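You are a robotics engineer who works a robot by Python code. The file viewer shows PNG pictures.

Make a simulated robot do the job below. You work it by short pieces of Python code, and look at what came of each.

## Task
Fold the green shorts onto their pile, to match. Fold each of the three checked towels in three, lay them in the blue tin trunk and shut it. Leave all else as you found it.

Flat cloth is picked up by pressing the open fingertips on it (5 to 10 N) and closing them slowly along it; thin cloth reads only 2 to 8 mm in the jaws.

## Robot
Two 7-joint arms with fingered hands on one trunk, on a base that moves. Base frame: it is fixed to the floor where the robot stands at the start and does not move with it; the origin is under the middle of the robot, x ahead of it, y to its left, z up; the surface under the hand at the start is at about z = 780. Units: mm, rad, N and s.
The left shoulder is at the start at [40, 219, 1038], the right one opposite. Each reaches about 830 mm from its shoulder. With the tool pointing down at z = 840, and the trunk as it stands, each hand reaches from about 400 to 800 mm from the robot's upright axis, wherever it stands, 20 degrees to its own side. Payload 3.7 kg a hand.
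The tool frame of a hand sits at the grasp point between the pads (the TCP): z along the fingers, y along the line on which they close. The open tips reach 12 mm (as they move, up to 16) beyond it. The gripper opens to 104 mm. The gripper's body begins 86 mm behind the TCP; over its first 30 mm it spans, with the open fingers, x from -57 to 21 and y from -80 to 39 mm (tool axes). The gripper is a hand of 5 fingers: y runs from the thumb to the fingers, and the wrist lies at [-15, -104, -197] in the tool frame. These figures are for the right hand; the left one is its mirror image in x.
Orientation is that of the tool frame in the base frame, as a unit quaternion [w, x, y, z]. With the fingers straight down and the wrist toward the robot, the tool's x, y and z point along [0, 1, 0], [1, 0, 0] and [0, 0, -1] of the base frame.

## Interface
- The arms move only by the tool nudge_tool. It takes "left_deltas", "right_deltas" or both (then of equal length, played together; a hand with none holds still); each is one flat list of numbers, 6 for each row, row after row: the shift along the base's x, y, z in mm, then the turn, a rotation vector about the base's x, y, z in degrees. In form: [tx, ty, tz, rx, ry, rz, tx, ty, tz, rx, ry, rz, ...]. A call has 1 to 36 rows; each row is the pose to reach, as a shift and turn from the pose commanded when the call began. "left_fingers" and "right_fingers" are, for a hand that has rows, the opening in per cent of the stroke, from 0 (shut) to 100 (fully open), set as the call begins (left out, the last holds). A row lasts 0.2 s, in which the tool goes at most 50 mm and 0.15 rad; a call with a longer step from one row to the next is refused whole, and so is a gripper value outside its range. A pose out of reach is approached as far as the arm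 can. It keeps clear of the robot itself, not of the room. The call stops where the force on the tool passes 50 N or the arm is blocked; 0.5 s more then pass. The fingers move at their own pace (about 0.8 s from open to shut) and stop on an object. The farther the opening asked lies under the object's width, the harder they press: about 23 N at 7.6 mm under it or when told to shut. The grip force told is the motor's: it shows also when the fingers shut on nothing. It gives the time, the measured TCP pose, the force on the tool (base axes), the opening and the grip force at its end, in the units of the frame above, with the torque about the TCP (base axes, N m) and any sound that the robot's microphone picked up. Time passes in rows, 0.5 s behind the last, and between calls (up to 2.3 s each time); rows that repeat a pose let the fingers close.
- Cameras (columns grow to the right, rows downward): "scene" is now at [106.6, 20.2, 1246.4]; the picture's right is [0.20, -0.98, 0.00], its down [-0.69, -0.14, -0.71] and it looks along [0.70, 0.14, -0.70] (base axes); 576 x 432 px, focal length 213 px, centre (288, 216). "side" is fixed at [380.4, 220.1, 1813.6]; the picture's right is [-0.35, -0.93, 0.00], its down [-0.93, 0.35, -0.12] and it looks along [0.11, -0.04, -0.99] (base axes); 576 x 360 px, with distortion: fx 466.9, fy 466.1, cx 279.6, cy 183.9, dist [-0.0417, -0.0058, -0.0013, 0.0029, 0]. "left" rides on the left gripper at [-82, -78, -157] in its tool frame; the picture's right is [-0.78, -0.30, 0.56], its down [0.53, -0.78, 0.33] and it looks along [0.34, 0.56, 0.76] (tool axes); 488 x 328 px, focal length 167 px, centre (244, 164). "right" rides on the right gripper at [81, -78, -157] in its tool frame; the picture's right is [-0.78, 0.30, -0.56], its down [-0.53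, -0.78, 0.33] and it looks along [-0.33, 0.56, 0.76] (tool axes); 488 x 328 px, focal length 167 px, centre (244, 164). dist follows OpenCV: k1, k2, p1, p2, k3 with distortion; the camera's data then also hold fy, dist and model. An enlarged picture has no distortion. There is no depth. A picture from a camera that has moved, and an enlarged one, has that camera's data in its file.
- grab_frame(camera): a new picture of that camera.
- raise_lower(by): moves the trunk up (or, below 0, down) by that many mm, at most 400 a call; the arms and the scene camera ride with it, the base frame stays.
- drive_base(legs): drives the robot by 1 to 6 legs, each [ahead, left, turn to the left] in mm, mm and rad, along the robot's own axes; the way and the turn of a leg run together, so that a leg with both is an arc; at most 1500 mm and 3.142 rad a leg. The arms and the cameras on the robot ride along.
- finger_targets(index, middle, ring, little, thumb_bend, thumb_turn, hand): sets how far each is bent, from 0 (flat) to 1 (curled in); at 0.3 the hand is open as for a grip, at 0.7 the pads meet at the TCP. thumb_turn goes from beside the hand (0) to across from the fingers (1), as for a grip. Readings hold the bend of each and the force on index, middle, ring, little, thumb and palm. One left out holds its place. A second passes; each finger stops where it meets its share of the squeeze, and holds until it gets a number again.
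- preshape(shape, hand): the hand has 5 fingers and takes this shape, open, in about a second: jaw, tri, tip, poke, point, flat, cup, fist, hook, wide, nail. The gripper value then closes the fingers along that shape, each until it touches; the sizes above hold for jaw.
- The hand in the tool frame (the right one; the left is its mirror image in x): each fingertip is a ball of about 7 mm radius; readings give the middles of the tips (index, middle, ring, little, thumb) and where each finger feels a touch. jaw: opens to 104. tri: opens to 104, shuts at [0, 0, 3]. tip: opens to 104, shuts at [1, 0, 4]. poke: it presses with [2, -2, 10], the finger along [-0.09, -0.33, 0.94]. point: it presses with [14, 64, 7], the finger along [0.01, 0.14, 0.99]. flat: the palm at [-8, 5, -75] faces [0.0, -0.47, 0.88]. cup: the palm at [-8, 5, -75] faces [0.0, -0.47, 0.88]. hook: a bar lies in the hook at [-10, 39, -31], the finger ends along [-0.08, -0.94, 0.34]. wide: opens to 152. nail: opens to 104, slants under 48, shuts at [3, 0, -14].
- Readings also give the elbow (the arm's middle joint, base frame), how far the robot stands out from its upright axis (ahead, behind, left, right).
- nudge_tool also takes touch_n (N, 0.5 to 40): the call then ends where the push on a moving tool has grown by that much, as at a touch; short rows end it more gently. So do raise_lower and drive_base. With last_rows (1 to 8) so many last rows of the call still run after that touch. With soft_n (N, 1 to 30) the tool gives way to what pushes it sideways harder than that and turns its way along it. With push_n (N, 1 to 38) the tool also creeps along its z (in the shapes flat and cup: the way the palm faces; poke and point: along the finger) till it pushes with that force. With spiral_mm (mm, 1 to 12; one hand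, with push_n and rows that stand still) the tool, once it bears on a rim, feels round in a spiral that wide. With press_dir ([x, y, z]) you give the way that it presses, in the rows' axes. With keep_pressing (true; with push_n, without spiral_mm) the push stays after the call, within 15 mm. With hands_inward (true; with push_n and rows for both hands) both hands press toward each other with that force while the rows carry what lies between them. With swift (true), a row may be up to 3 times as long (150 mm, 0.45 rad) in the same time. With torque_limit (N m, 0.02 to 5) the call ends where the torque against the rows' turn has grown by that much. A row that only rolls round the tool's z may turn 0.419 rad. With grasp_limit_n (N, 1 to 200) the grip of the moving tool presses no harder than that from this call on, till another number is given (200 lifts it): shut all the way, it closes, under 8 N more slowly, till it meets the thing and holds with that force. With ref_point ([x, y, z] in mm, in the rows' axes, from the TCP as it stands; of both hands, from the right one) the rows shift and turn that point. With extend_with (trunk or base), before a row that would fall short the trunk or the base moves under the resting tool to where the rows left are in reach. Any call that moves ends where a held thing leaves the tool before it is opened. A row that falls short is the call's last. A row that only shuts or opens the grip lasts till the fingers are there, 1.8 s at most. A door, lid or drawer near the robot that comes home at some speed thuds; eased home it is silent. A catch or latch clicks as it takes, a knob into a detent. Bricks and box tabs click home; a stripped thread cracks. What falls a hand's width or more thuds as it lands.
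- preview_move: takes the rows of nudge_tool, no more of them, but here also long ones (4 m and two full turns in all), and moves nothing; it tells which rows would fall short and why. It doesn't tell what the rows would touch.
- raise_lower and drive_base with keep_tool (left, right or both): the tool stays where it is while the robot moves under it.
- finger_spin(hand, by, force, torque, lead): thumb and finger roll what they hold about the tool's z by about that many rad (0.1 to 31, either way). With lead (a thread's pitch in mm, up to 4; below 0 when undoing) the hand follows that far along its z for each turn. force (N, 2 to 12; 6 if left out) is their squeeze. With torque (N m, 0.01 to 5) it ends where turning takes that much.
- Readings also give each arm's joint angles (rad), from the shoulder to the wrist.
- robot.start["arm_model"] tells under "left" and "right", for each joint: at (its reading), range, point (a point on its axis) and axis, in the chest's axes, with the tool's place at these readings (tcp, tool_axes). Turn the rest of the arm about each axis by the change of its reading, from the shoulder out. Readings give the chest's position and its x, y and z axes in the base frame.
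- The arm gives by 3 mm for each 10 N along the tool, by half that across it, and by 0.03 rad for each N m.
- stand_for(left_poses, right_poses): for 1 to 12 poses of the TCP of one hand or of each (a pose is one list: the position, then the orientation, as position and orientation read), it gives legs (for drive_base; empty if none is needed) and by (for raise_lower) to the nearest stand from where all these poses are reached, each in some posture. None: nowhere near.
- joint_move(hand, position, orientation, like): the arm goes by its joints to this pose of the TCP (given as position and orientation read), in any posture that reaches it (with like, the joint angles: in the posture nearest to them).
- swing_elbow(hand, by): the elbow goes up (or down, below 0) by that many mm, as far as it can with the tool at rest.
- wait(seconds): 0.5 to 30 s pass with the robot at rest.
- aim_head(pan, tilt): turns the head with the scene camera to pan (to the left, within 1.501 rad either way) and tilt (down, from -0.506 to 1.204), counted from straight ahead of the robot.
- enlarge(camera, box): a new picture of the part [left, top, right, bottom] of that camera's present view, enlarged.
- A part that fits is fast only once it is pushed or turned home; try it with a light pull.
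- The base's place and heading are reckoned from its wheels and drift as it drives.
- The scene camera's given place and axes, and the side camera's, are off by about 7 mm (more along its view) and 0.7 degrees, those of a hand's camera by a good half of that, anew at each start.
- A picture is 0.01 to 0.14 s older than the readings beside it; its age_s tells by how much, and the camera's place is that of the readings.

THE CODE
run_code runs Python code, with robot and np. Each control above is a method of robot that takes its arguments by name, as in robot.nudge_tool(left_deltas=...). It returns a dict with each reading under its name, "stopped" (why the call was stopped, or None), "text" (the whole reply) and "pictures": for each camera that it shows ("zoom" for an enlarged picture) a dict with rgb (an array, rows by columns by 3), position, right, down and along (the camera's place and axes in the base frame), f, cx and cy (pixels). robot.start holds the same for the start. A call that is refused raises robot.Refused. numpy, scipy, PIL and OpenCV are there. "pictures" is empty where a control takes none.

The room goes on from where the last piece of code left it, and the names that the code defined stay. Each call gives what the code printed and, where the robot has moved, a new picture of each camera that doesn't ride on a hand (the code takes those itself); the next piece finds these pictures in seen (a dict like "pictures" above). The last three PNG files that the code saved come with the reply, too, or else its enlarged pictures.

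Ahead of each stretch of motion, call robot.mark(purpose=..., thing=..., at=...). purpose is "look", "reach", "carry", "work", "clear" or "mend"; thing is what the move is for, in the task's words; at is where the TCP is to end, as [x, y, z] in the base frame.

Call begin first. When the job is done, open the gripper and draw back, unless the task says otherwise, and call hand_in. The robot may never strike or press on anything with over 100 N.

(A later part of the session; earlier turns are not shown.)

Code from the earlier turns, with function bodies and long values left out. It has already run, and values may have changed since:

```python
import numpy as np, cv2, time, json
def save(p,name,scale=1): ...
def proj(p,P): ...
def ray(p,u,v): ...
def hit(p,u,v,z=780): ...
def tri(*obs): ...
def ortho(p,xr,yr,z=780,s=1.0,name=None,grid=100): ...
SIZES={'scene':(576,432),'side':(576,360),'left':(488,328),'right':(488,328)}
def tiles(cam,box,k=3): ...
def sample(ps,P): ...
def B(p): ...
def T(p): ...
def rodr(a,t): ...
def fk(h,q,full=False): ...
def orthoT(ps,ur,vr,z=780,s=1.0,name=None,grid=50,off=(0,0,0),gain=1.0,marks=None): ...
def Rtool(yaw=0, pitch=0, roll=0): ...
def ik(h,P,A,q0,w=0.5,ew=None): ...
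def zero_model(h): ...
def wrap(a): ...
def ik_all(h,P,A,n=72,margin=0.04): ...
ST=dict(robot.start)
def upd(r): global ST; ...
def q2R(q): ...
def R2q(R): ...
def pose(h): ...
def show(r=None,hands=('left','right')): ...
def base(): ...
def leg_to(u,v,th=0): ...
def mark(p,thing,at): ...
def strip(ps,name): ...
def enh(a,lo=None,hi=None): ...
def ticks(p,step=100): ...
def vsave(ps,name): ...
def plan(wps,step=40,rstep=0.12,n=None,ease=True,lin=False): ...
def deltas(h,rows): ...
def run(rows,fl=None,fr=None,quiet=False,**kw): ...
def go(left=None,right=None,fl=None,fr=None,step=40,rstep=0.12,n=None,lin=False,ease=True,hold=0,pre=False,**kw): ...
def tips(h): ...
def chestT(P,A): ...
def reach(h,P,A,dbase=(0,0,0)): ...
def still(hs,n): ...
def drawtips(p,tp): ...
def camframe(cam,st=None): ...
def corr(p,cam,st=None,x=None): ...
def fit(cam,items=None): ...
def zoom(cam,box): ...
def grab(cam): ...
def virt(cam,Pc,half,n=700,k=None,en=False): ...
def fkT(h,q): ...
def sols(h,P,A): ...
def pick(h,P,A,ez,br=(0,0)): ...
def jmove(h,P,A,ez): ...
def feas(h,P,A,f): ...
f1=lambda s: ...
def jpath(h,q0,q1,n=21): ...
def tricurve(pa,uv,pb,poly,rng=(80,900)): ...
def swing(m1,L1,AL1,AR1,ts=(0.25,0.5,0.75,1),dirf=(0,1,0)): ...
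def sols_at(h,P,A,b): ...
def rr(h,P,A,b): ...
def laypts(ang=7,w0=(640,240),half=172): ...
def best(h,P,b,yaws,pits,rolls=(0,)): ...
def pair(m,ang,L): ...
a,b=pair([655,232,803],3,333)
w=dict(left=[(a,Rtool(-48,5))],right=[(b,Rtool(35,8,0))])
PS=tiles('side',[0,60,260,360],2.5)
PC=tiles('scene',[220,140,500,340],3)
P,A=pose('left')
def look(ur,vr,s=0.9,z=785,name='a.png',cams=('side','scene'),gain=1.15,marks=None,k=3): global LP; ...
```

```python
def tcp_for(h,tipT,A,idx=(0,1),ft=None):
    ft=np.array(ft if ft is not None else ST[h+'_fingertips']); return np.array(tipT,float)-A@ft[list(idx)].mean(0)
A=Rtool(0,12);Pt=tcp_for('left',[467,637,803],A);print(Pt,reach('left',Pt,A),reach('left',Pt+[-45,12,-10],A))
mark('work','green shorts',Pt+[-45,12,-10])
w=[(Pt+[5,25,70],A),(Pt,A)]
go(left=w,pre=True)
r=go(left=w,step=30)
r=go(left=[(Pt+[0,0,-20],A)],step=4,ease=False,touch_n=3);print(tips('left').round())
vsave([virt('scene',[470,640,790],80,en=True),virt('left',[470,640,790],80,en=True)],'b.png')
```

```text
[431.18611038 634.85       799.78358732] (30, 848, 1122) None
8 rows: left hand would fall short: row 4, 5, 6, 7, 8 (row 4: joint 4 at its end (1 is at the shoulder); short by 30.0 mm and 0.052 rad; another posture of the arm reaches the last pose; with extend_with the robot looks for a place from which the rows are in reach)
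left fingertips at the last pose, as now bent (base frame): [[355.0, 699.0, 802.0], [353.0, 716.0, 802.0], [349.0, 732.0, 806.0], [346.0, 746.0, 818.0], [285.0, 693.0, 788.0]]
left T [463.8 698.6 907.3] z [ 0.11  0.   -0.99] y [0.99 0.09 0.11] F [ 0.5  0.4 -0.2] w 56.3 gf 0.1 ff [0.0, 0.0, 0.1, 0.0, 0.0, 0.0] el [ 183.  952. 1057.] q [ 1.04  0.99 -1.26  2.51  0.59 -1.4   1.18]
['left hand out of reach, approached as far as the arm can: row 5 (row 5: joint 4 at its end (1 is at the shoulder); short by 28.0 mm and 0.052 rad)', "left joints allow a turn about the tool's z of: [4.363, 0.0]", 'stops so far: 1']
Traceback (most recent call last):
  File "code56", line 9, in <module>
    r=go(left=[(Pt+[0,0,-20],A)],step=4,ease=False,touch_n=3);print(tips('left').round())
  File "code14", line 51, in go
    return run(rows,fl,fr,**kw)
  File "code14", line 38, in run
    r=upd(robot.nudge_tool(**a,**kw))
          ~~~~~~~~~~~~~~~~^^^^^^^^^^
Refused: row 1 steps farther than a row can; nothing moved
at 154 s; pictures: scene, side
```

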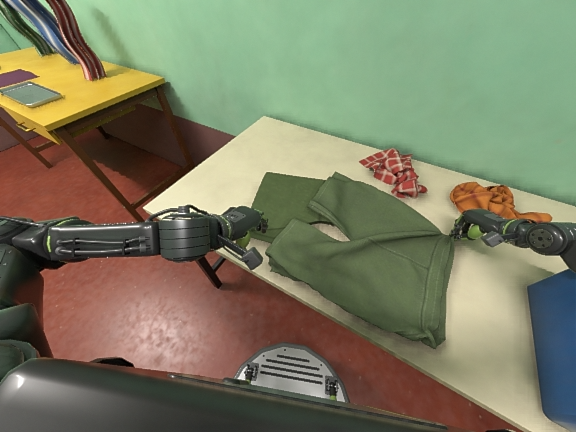

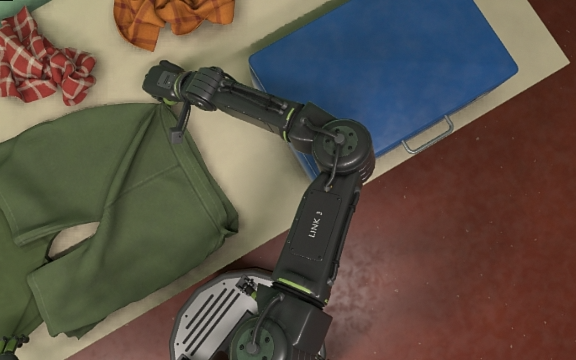

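```python
class Short(Exception): pass
def check(rows):
    N=len(next(iter(rows.values()))); idx=np.unique(np.linspace(0,N-1,min(N,36)).round().astype(int))
    t=robot.preview_move(**{h+'_deltas':deltas(h,[rows[h][i] for i in idx]) for h in rows})['text'].split('\n')[0]
    if 'every row is in reach' not in t: raise Short(t)
def run(rows,fl=None,fr=None,quiet=False,chk=True,**kw):
    N=len(next(iter(rows.values())))
    if chk: check(rows)
    for i in range(0,N,36):
        a={h+'_deltas':deltas(h,rows[h][i:i+36]) for h in rows}
        if fl is not None: a['left_fingers']=fl
        if fr is not None: a['right_fingers']=fr
        r=upd(robot.nudge_tool(**a,**kw))
        if r.get('stopped') or 'out of reach' in r['text']: break
    bad='out of reach' in r['text'] or (r.get('stopped') and 'as much as was asked' not in r['stopped'])
    if not quiet or bad: show(r if bad else None,tuple(rows))
    extra=[l for l in r['text'].split('\n') if not any(l.startswith(k) for k in ('left_','right_','time_s','trunk travel','robot x','stands out','chest','head pan','left joints allow','right joints allow','stops so far')) and 'as much as was asked' not in l]
    if extra: print(extra)
    if bad: raise Short('move did not end as planned')
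    return r
r=upd(robot.wait(seconds=0.5));show(r)
for y,p in ((-10,-8),(-20,-12),(-30,-10)):
    A=Rtool(y,p);Pt=tcp_for('left',[467,637,803],A);print(y,p,Pt.round(),reach('left',Pt,A),reach('left',Pt+[-45,12,-10],A))
    go(left=[(Pt+[15,25,60],A),(Pt,A),(Pt+[-45,12,-10],A)],pre=True)
```

```text
left T [461.  693.6 892.9] z [ 0.11  0.01 -0.99] y [0.99 0.07 0.11] F [-0.7 -0.4  0. ] w 56.3 gf 0.0 ff [0.1, 0.0, 0.1, 0.0, 0.0, 0.1] el [ 181.  949. 1046.] q [ 1.    0.98 -1.29  2.51  0.52 -1.38  1.18]
right T [821.4 222.4 804.6] z [ 0.11  0.08 -0.99] y [0.81 0.57 0.14] F [-1.   0.2  1.1] w 0.2 gf 23.4 ff [0.1, 0.0, 0.1, 0.0, 0.0, 0.0] el [ 483.    4. 1093.] q [ 0.99  1.29 -1.36  1.47  1.5  -0.43 -0.08]
-10 -8 [432. 641. 812.] (31, 832, 1217) None
8 rows: every row is in reach
left fingertips at the last pose, as now bent (base frame): [[309.0, 703.0, 793.0], [309.0, 720.0, 793.0], [309.0, 737.0, 797.0], [313.0, 751.0, 808.0], [237.0, 709.0, 804.0]]
-20 -12 [434. 647. 815.] (26, 834, 1230) (27, 831, 1206)
9 rows: every row is in reach
left fingertips at the last pose, as now bent (base frame): [[307.0, 703.0, 793.0], [310.0, 720.0, 793.0], [314.0, 736.0, 797.0], [321.0, 749.0, 808.0], [239.0, 721.0, 809.0]]
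-30 -10 [436. 652. 813.] (27, 834, 1233) (25, 832, 1194)
10 rows: every row is in reach
left fingertips at the last pose, as now bent (base frame): [[306.0, 703.0, 793.0], [312.0, 719.0, 793.0], [318.0, 735.0, 797.0], [327.0, 747.0, 808.0], [241.0, 733.0, 806.0]]
at 155 s; pictures: scene, side
```

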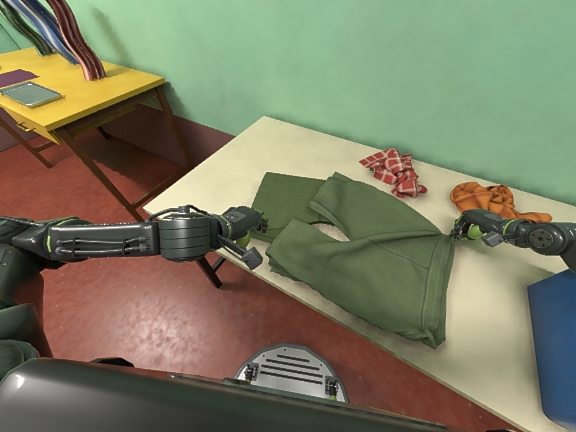

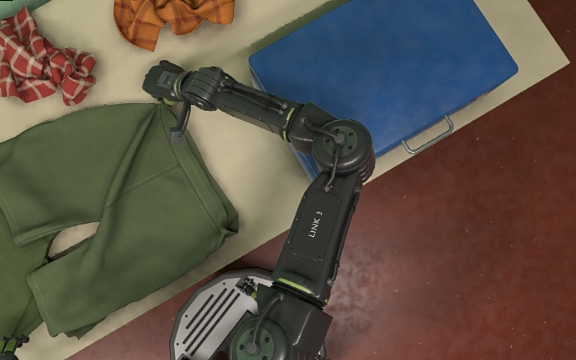

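```python
A=Rtool(-12,-9);Pt=tcp_for('left',[467,640,803],A)
r=go(left=[(Pt+[5,20,50],A),(Pt,A)],step=30)
r=go(left=[(Pt+[0,0,-20],A)],step=4,ease=False,touch_n=3);print(tips('left').round())
vsave([virt('scene',[470,640,790],80,en=True),virt('left',[470,640,790],80,en=True)],'b.png')
```

```text
left T [434.1 645.2 813.2] z [-0.15  0.03 -0.99] y [ 0.97 -0.2  -0.16] F [-0.2 -0.2  0. ] w 56.3 gf 0.1 ff [0.0, 0.0, 0.1, 0.1, 0.0, 0.0] el [ 214.  932. 1017.] q [ 0.97  0.83 -1.44  2.35  0.67 -1.32  0.93]
left T [433.  645.2 800.3] z [-0.15  0.03 -0.99] y [ 0.97 -0.2  -0.15] F [ 0.3 -0.4  2.5] w 56.7 gf 0.0 ff [0.0, 0.1, 0.1, 0.0, 0.1, 0.0] el [ 213.  931. 1014.] q [ 0.93  0.83 -1.45  2.33  0.63 -1.29  0.93]
[[465. 632. 791.]
 [469. 648. 790.]
 [474. 665. 795.]
 [480. 678. 806.]
 [397. 653. 803.]]
at 159 s; pictures: scene, side, b.png
```

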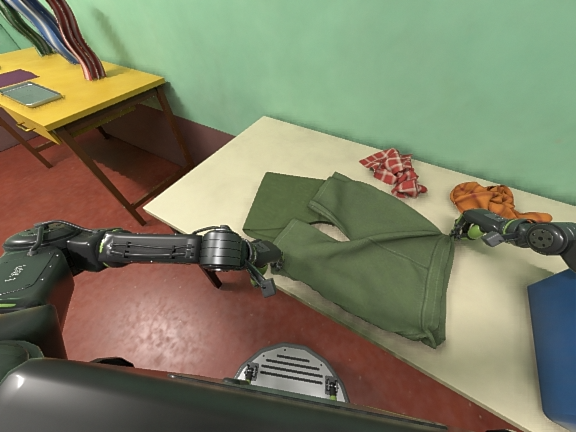

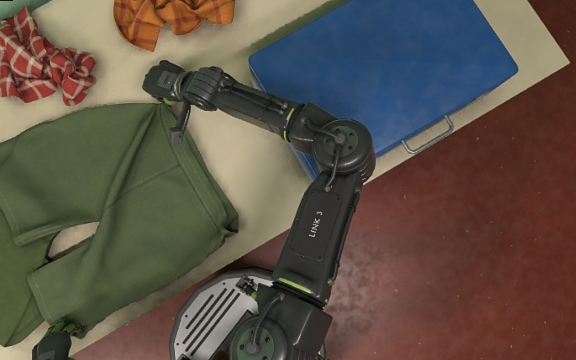

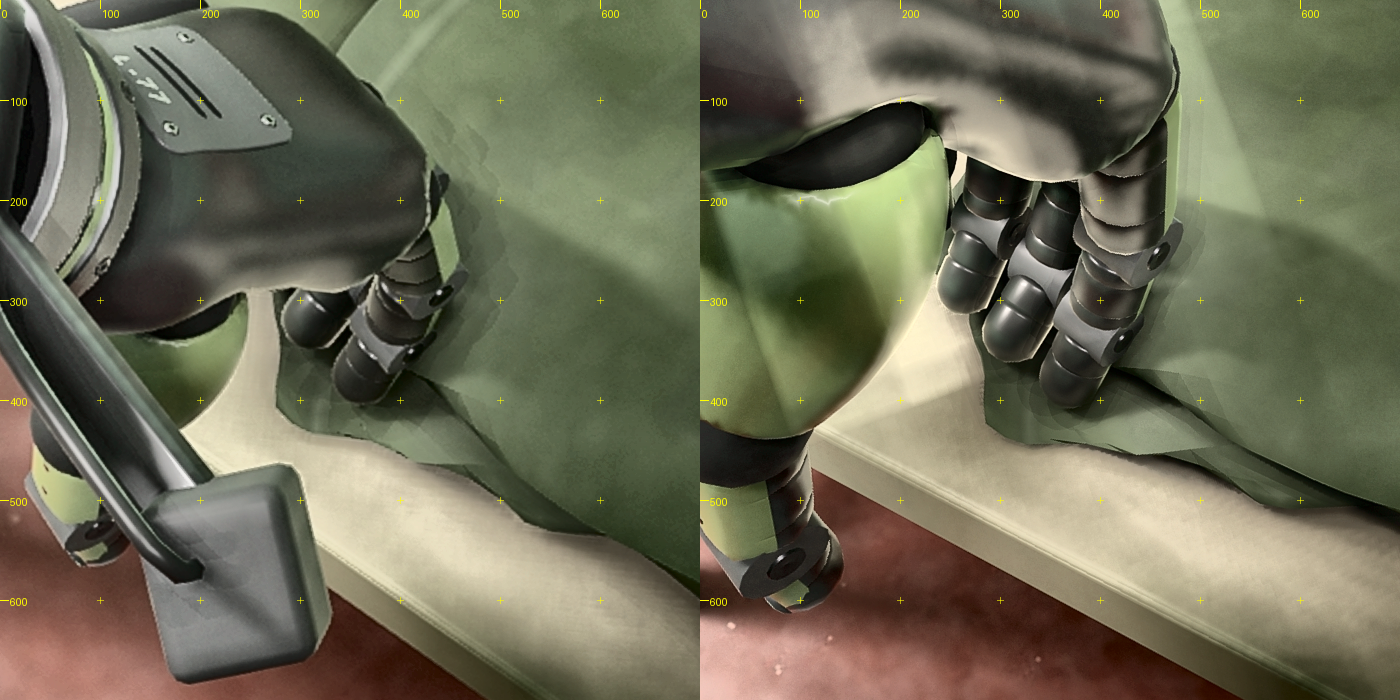

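```python
P,A=pose('left')
r=go(left=[(P+[-35,14,0],A)],step=9,push_n=3);print(tips('left').round())
vsave([virt('scene',[470,620,790],130,en=True),virt('left',[450,620,790],100,en=True)],'b.png')
```

```text
left T [398.2 659.8 800.2] z [-0.15  0.03 -0.99] y [ 0.97 -0.2  -0.16] F [ 0.  -1.   0.4] w 57.3 gf 0.0 ff [0.1, 0.0, 0.0, 0.1, 0.0, 0.1] el [ 174.  939. 1021.] q [ 0.89  0.95 -1.46  2.43  0.59 -1.26  0.93]
[[431. 647. 791.]
 [434. 663. 790.]
 [439. 680. 795.]
 [445. 693. 805.]
 [362. 667. 803.]]
at 160 s; pictures: scene, side, b.png
```

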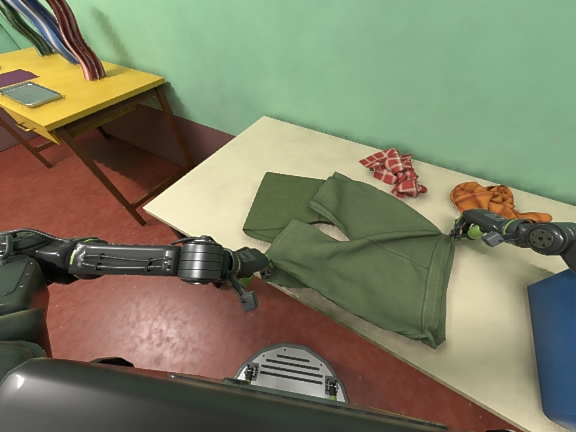

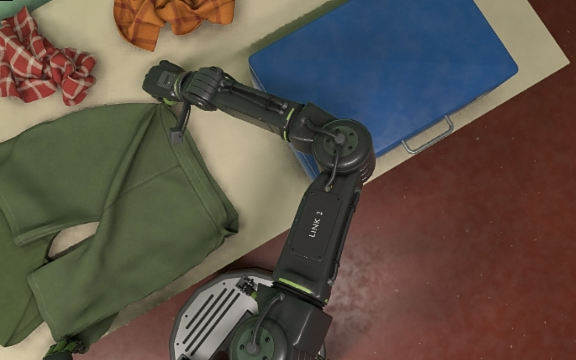

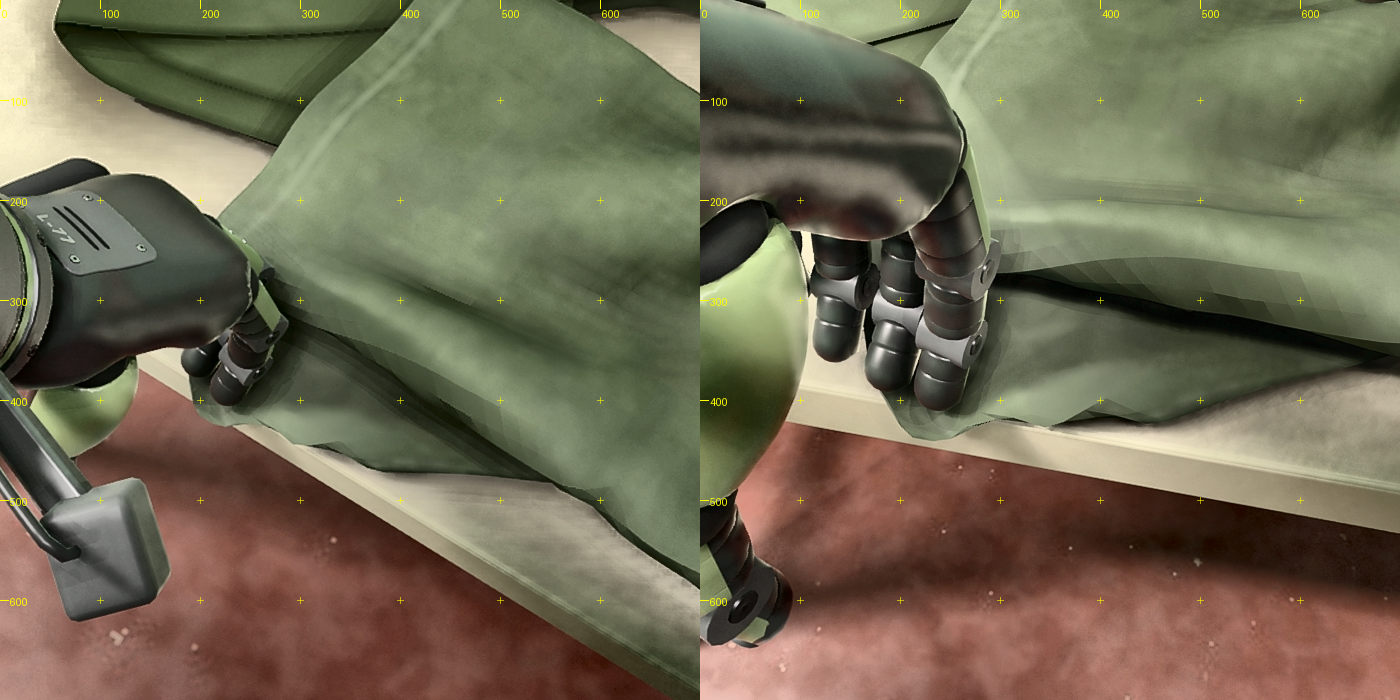

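```python
look((380,680),(380,730),s=2,cams=('left','scene'),z=786,k=4)
```

```text
at 160 s; pictures: a.png
```

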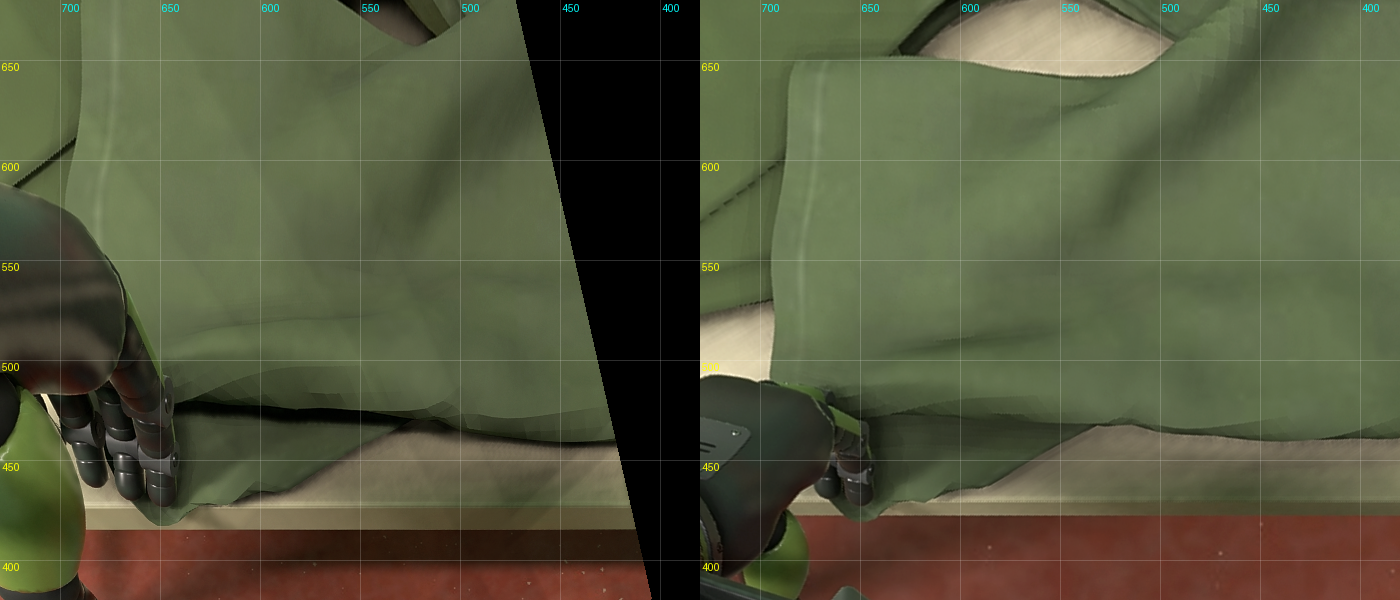

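```python
P,A0=pose('left');A=Rtool(-85,0)
mark('reach','green shorts',[447,615,794])
r=go(left=[(P+[3,0,22],A0),([435,630,830],Rtool(-55,-3)),([447,615,806],A)],fl=44,step=25,rstep=0.14)
def press(hs,n=6,depth=22):
    w={h:[(pose(h)[0]-[0,0,depth],pose(h)[1])] for h in hs}
    for h in hs: go(**{h:w[h]},step=4,ease=False,touch_n=3,quiet=True)
    return run(still(hs,2),push_n=n,chk=False)
r=press(['left']);print(tips('left').round())
vsave([virt('scene',[450,615,790],80,en=True),virt('left',[450,615,790],80,en=True)],'b.png')
```

```text
left T [446.4 614.1 804.4] z [-0. -0. -1.] y [ 0.08 -1.    0.  ] F [-0.1 -0.5  0.7] w 46.2 gf 0.0 ff [0.1, 0.0, 0.1, 0.0, 0.1, 0.0] el [ 248.  924. 1043.] q [ 1.12  0.77 -1.52  1.99  1.62 -0.96 -0.8 ]
left T [446.9 614.1 797.8] z [ 0.   -0.01 -1.  ] y [ 0.09 -1.    0.01] F [1.5 0.  4.8] w 46.8 gf 0.0 ff [0.0, 0.0, 0.0, 0.0, 0.0, 0.0] el [ 246.  926. 1039.] q [ 1.1   0.77 -1.52  1.98  1.61 -0.95 -0.82]
[[444. 583. 794.]
 [460. 585. 794.]
 [476. 586. 798.]
 [491. 584. 810.]
 [444. 645. 794.]]
at 166 s; pictures: scene, side, b.png
```

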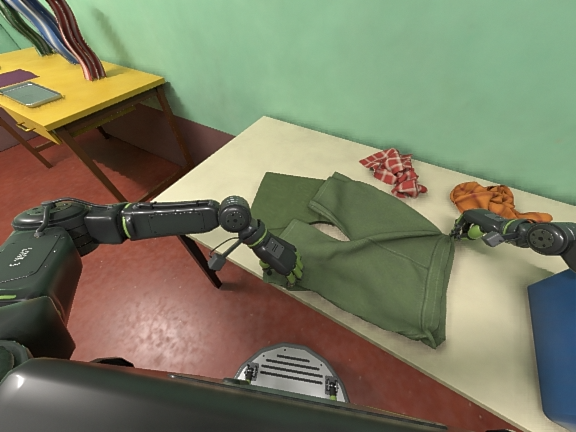

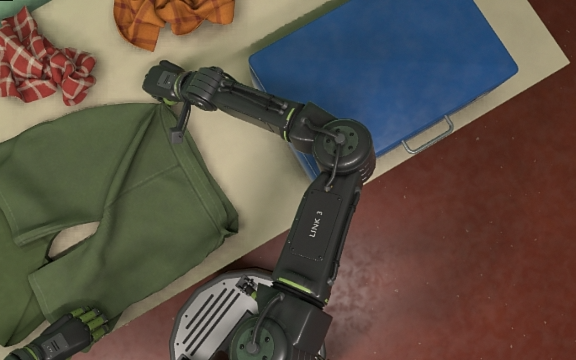

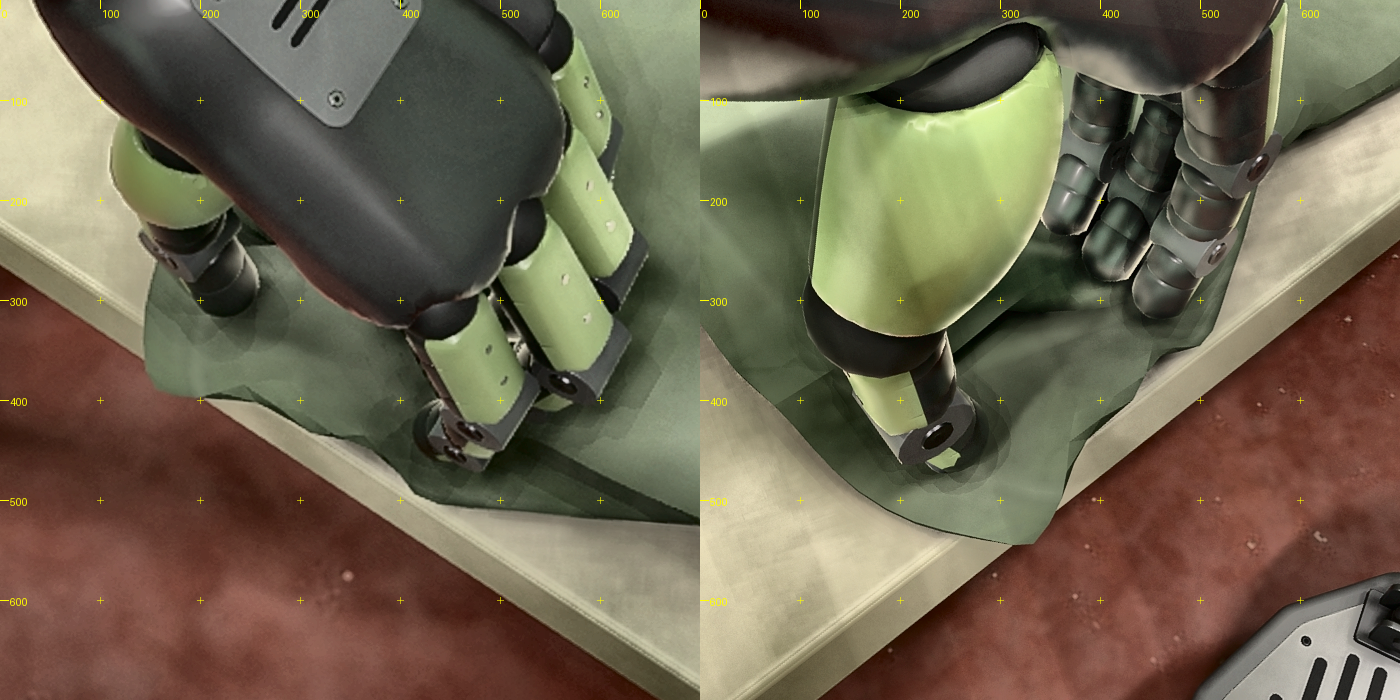

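```python
P,A=pose('left');A2=Rtool(-85,0,9)
r=run({'left':[(P-[1,0,1.5],Rtool(-85,0,5)),(P-[2,0,3],A2),(P-[2,0,3],A2),(P-[2,0,3],A2)]},push_n=7);print(tips('left').round())
r=run(still(['left'],2),fl=0,push_n=7,chk=False);print(tips('left').round(),ST['time_s'])
vsave([virt('scene',[450,615,790],80,en=True),virt('left',[450,615,790],80,en=True)],'b.png')
```

```text
left T [443.9 613.9 794.7] z [ 0.16  0.01 -0.99] y [ 0.09 -1.    0.  ] F [0.3 0.9 7.8] w 44.6 gf 0.1 ff [0.0, 0.0, 0.0, 0.1, 0.0, 0.0] el [ 227.  934. 1035.] q [ 1.07  0.83 -1.54  2.09  1.41 -0.84 -0.77]
[[441. 583. 790.]
 [458. 585. 792.]
 [474. 585. 799.]
 [486. 584. 813.]
 [442. 645. 791.]]
left T [444.3 614.  793.9] z [ 0.16  0.01 -0.99] y [ 0.09 -1.    0.  ] F [-0.3 -3.   7.4] w 25.7 gf 0.0 ff [0.1, 0.0, 0.0, 0.0, 0.0, 0.1] el [ 227.  934. 1035.] q [ 1.07  0.83 -1.54  2.09  1.41 -0.84 -0.77]
[[441. 594. 789.]
 [458. 596. 792.]
 [474. 598. 797.]
 [486. 594. 812.]
 [443. 636. 791.]] 167.7
at 169 s; pictures: scene, side, b.png
```

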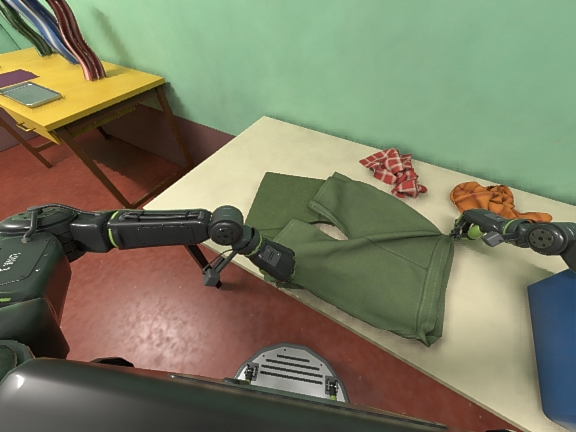

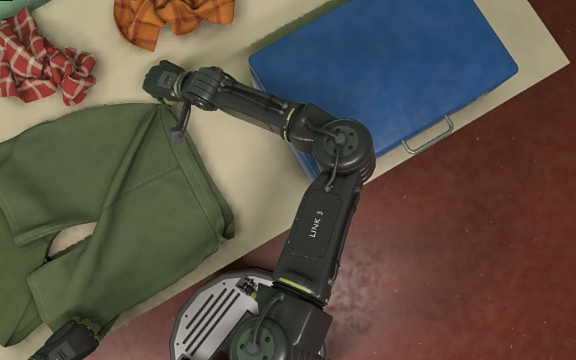

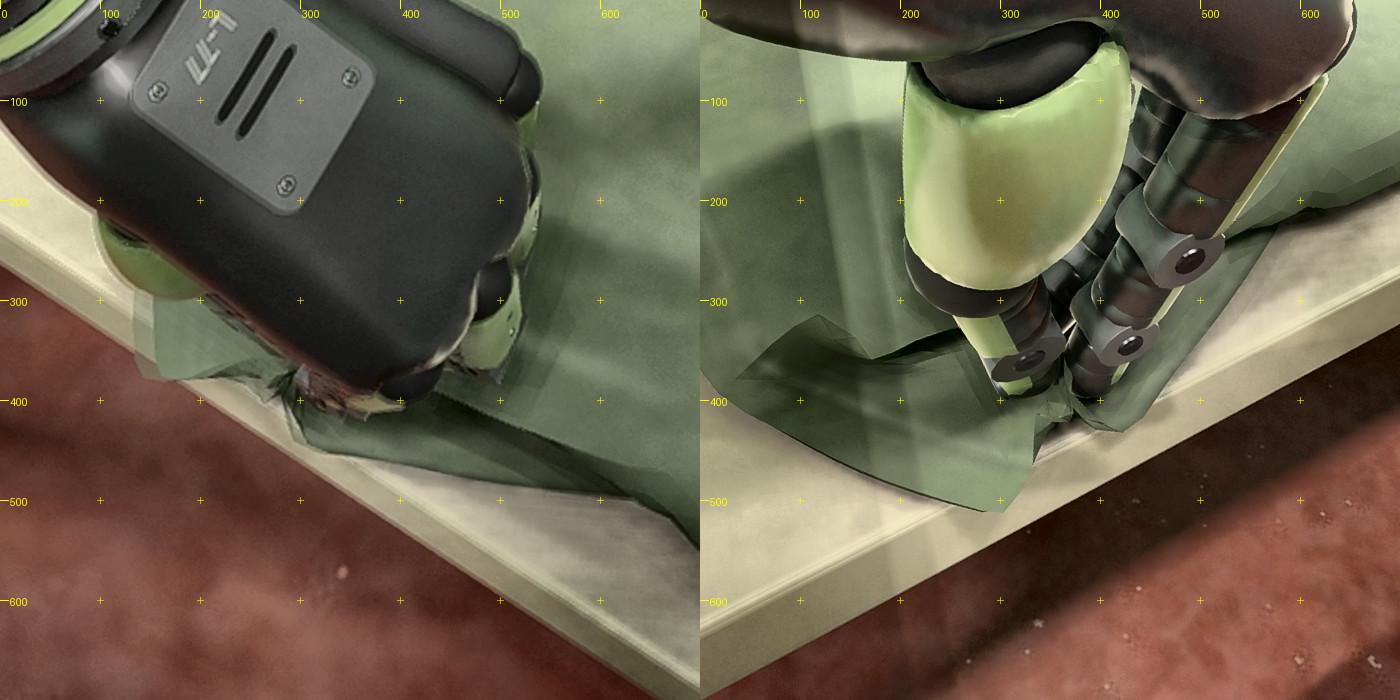

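```python
P,A=pose('left');A2=Rtool(-85,-5,0)
mark('work','green shorts',[402,615,797])
r=go(left=[([440,608,830],A),([422,600,895],A2),([400,606,850],A2),([402,612,800],A2)],step=22)
look((340,760),(190,750),s=1.3,z=786)
vsave([virt('scene',[450,450,790],220,en=True),virt('left',[450,480,790],160,en=True)],'b.png')
```

```text
left T [401.7 613.6 797.4] z [-0.01  0.09 -1.  ] y [ 0.09 -0.99 -0.09] F [ 0.2 -0.8  0. ] w 0.0 gf 22.7 ff [0.0, 0.1, 0.0, 0.1, 0.0, 0.0] el [ 231.  931. 1041.] q [ 1.1   0.82 -1.57  2.16  1.42 -1.   -0.6 ]
at 172 s; pictures: scene, side, a.png, b.png
```

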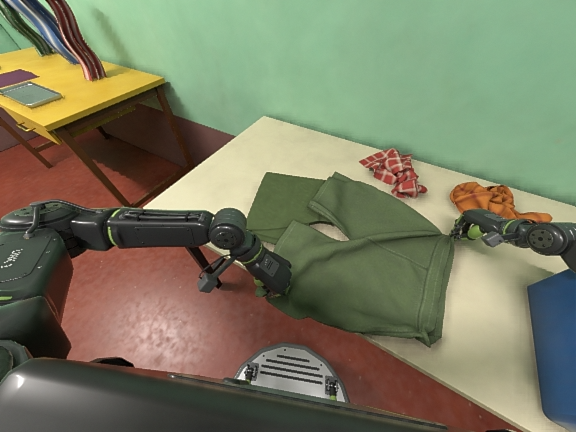

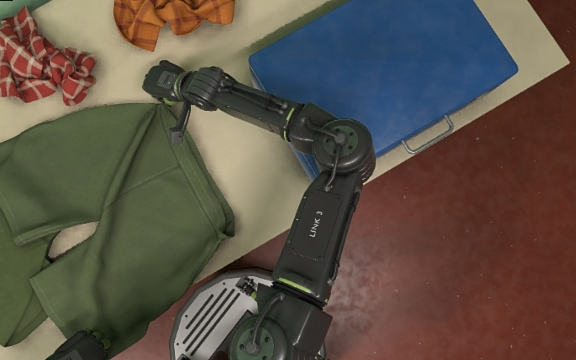

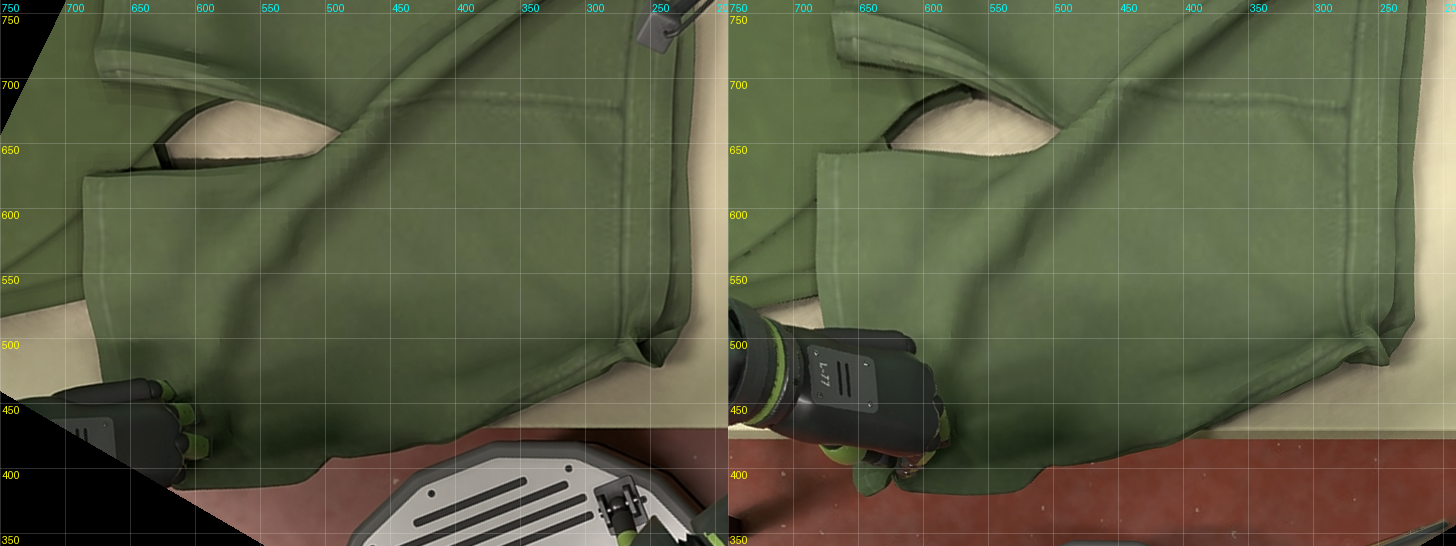

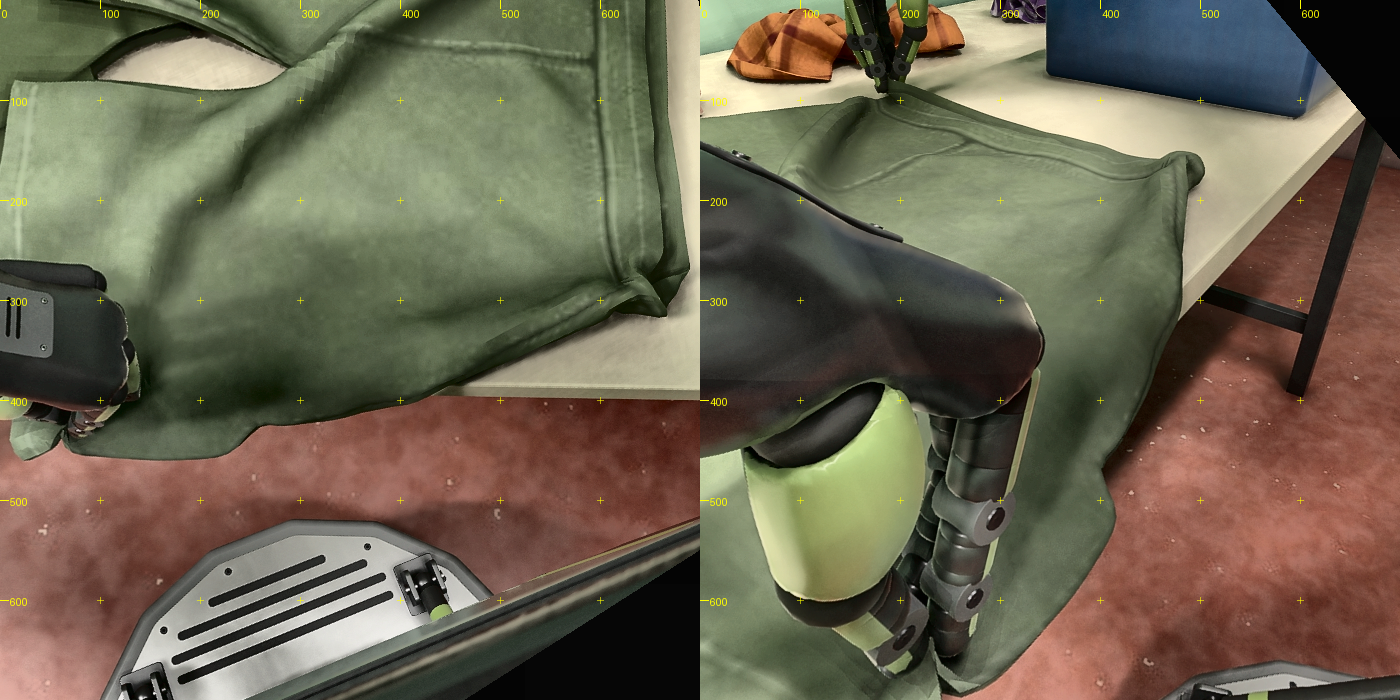

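```python
PL,AL=pose('left');PR,AR=pose('right')
mark('clear','green shorts',[600,700,930])
r=run({'left':[(PL+[0,3,0],AL),(PL+[0,8,0],AL),(PL+[0,10,2],AL)],'right':[(PR,AR),(PR,AR),(PR+[0,-4,0],AR)]},fl=38,fr=22,quiet=True)
r=go(left=[(PL+[5,10,50],AL),([500,680,900],Rtool(-20,0)),([640,770,930],Rtool(35,0))],right=[(PR+[0,-22,25],AR),([800,240,890],Rtool(30,5)),([740,330,930],Rtool(22,0))],fl=38,fr=38,step=38,rstep=0.14)
mark('reach','green shorts',[906,622,830])
r=upd(robot.drive_base(legs=[leg_to(200,450,0)]));show(r);print(base())
look((340,1000),(150,850),s=1.05)
```

```text
left T [639.9 771.6 931.2] z [-0.  0. -1.] y [ 0.82  0.57 -0.  ] F [-0.2 -0.5 -0.1] w 40.1 gf 0.2 ff [0.0, 0.1, 0.0, 0.0, 0.0, 0.1] el [ 313.  903. 1089.] q [ 1.34  0.58 -1.31  1.72  0.77 -1.56  1.29]
right T [740.6 329.9 930.7] z [ 0.  0. -1.] y [0.93 0.37 0.01] F [0.  0.2 0. ] w 38.4 gf 0.1 ff [0.0, 0.0, 0.0, 0.0, 0.0, 0.0] el [ 506.   20. 1115.] q [ 1.26  1.23 -1.26  2.    1.01 -1.16  0.84]
left T [761.9 581.4 930.7] z [ 0.    0.01 -1.  ] y [0.98 0.22 0.  ] F [-0.3  0.2  0.7] w 40.1 gf 0.0 ff [0.0, 0.0, 0.0, 0.0, 0.0, 0.1] el [ 509.  828. 1087.] q [ 1.34  0.58 -1.31  1.73  0.76 -1.56  1.29]
right T [690.3 136.5 930.3] z [ 0.  0. -1.] y [ 1. -0.  0.] F [-0.9 -1.3 -0.9] w 38.4 gf 0.0 ff [0.0, 0.0, 0.0, 0.0, 0.1, 0.1] el [ 354.  -61. 1116.] q [ 1.26  1.23 -1.26  2.    1.01 -1.16  0.84]
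(array([199.6, 452.2]), -0.009, 1145.6)
at 179 s; pictures: scene, side, a.png
```

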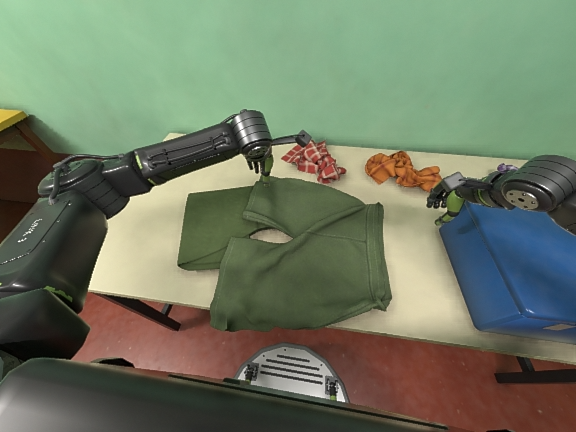

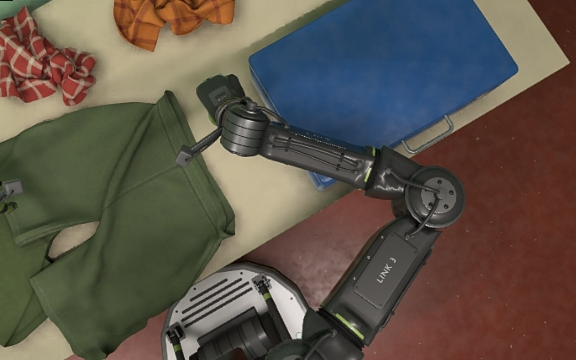

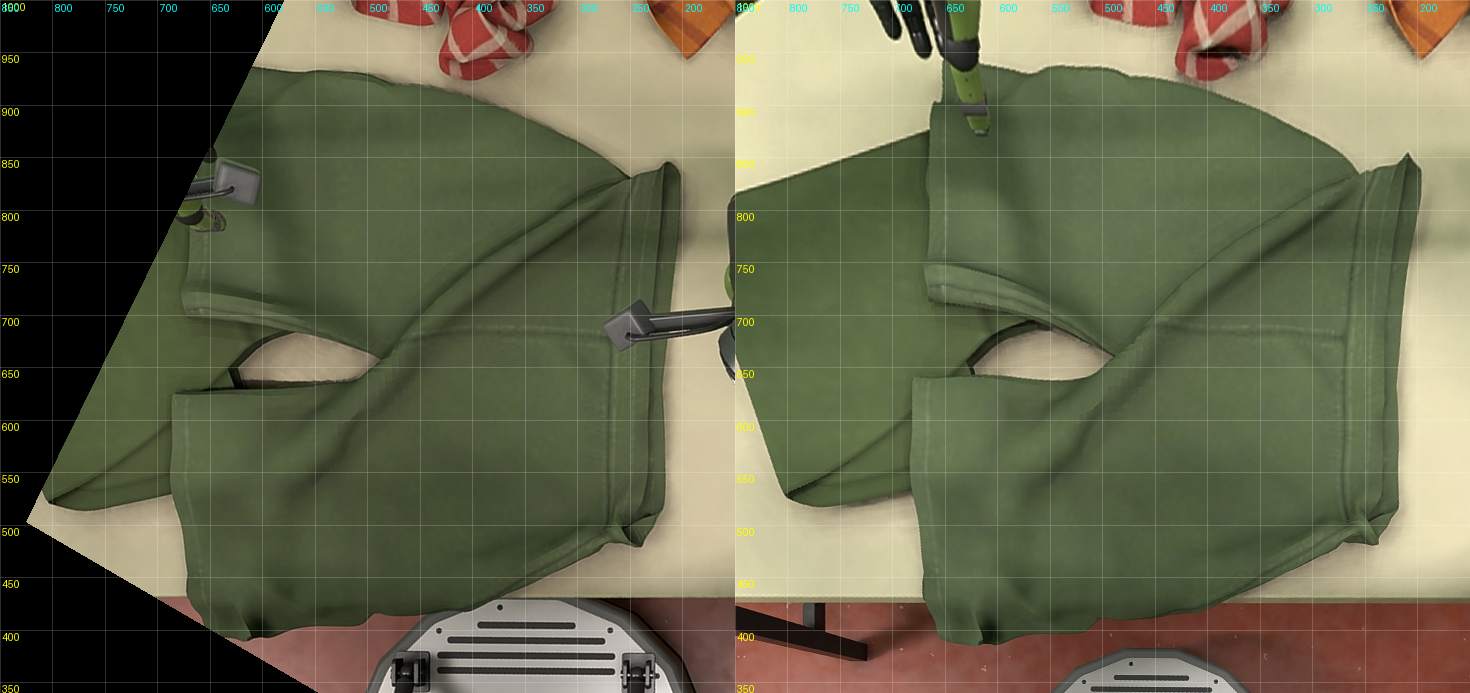

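```python
AL,AR=Rtool(20,0),Rtool(0,0)
w=dict(left=[([885,615,880],AL),([906,622,806],AL)],right=[([785,225,880],AR),([803,238,806],AR)])
mark('reach','green shorts',[906,622,795])
r=go(**w,step=35)
r=run(still(['left','right'],6),push_n=7,chk=False);print(tips('left').round(),tips('right').round())
def handviews(name='b.png',half=70,hs=('left','right'),en=True): vsave([virt(h,pose(h)[0],half,en=en) for h in hs],name)
handviews()
```

```text
left T [907.8 622.6 807.1] z [ 0.  0. -1.] y [0.94 0.34 0.  ] F [-0.6  0.8 -0.1] w 40.1 gf 0.1 ff [0.0, 0.0, 0.0, 0.0, 0.0, 0.0] el [ 538.  721. 1049.] q [ 1.25  0.23 -1.34  0.74  0.7  -1.04  1.03]
right T [802.9 237.4 805.4] z [ 0.  0. -1.] y [ 1. -0.  0.] F [ 0.6 -0.  -1. ] w 38.4 gf 0.0 ff [0.0, 0.0, 0.0, 0.0, 0.0, 0.1] el [ 471.   38. 1040.] q [ 1.14  0.7  -1.36  1.47  0.74 -1.01  0.92]
left T [908.  622.5 793.8] z [ 0.  0. -1.] y [0.94 0.34 0.  ] F [-0.2  0.6  5.2] w 40.0 gf 0.0 ff [0.1, 0.0, 0.0, 0.0, 0.0, 0.0] el [ 538.  713. 1044.] q [ 1.23  0.21 -1.34  0.68  0.69 -1.    1.01]
right T [804.1 237.6 793.6] z [ 0.01  0.   -1.  ] y [ 1.   -0.    0.01] F [0.7 1.2 5. ] w 39.8 gf 0.1 ff [0.0, 0.1, 0.0, 0.0, 0.1, 0.0] el [ 470.   43. 1037.] q [ 1.12  0.69 -1.36  1.44  0.73 -0.99  0.92]
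[[934. 626. 790.]
 [930. 641. 790.]
 [925. 657. 794.]
 [921. 672. 806.]
 [883. 613. 791.]] [[830. 243. 790.]
 [830. 226. 790.]
 [831. 210. 794.]
 [833. 194. 806.]
 [777. 238. 791.]]
at 183 s; pictures: scene, side, b.png
```

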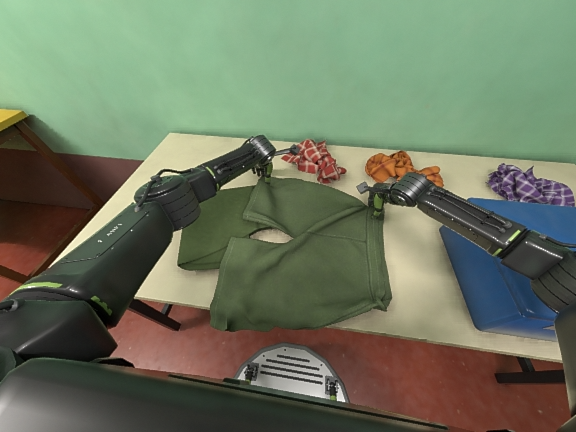

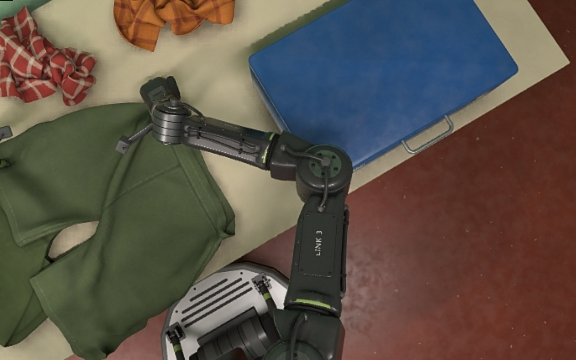

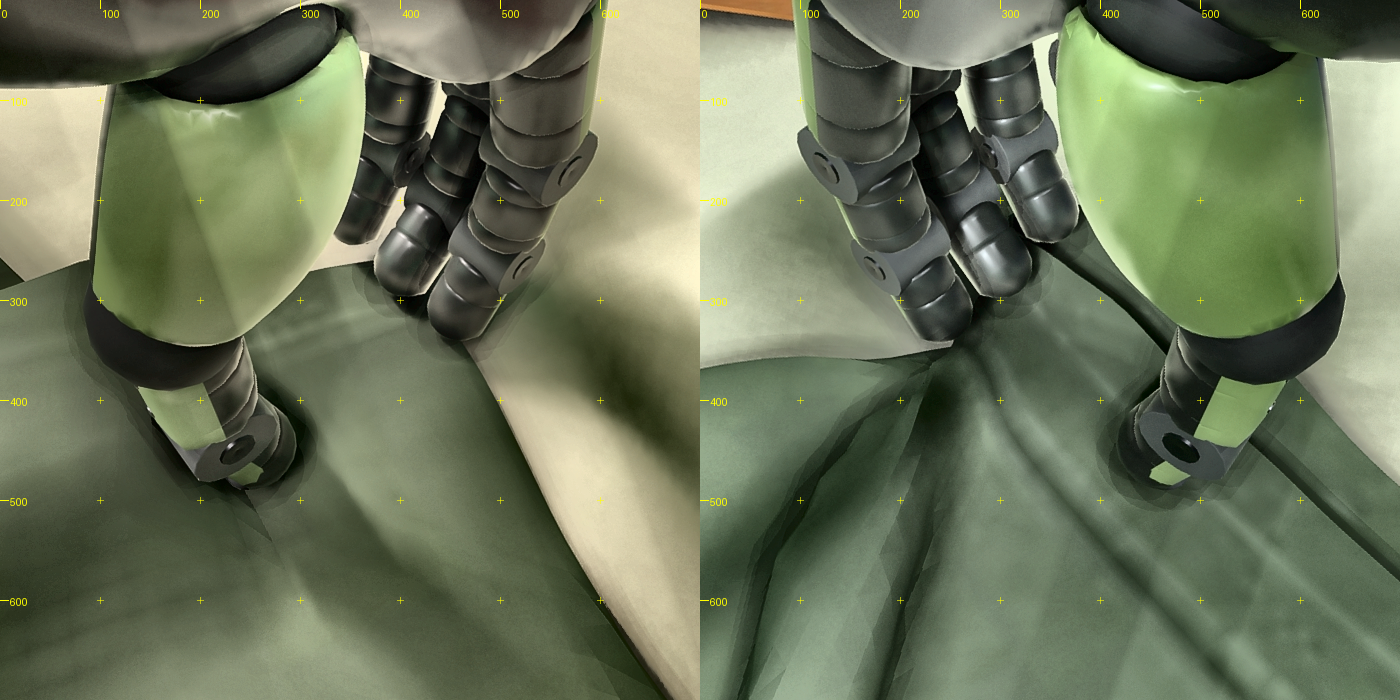

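```python
r=run(still(['left','right'],8),fl=0,fr=0,push_n=7,chk=False);print(ST['time_s'],ST['left_fingertips'],ST['right_fingertips'])
handviews()
```

```text
left T [906.9 620.6 795.7] z [ 0. -0. -1.] y [0.94 0.34 0.  ] F [-1.8 -0.4  5.9] w 0.0 gf 23.6 ff [0.0, 0.0, 0.0, 0.0, 0.0, 0.1] el [ 538.  712. 1048.] q [ 1.23  0.21 -1.33  0.68  0.69 -1.    1.01]
right T [805.1 237.2 795.3] z [ 0.  0. -1.] y [ 1. -0.  0.] F [1.3 0.8 6.3] w 0.3 gf 16.6 ff [0.1, 0.1, 0.1, 0.0, 0.1, 0.1] el [ 470.   43. 1037.] q [ 1.12  0.69 -1.36  1.44  0.73 -0.99  0.92]
185.0 [[-6.2, 3.3, 4.5], [10.9, 2.4, 4.7], [27.0, 0.3, 0.9], [43.1, 2.2, -12.2], [-0.1, -13.0, 4.4]] [[5.7, 6.0, 4.6], [-11.6, 2.1, 4.3], [-28.1, -0.2, 1.1], [-42.8, 2.6, -11.8], [-0.7, -18.3, 4.5]]
at 185 s; pictures: scene, side, b.png
```

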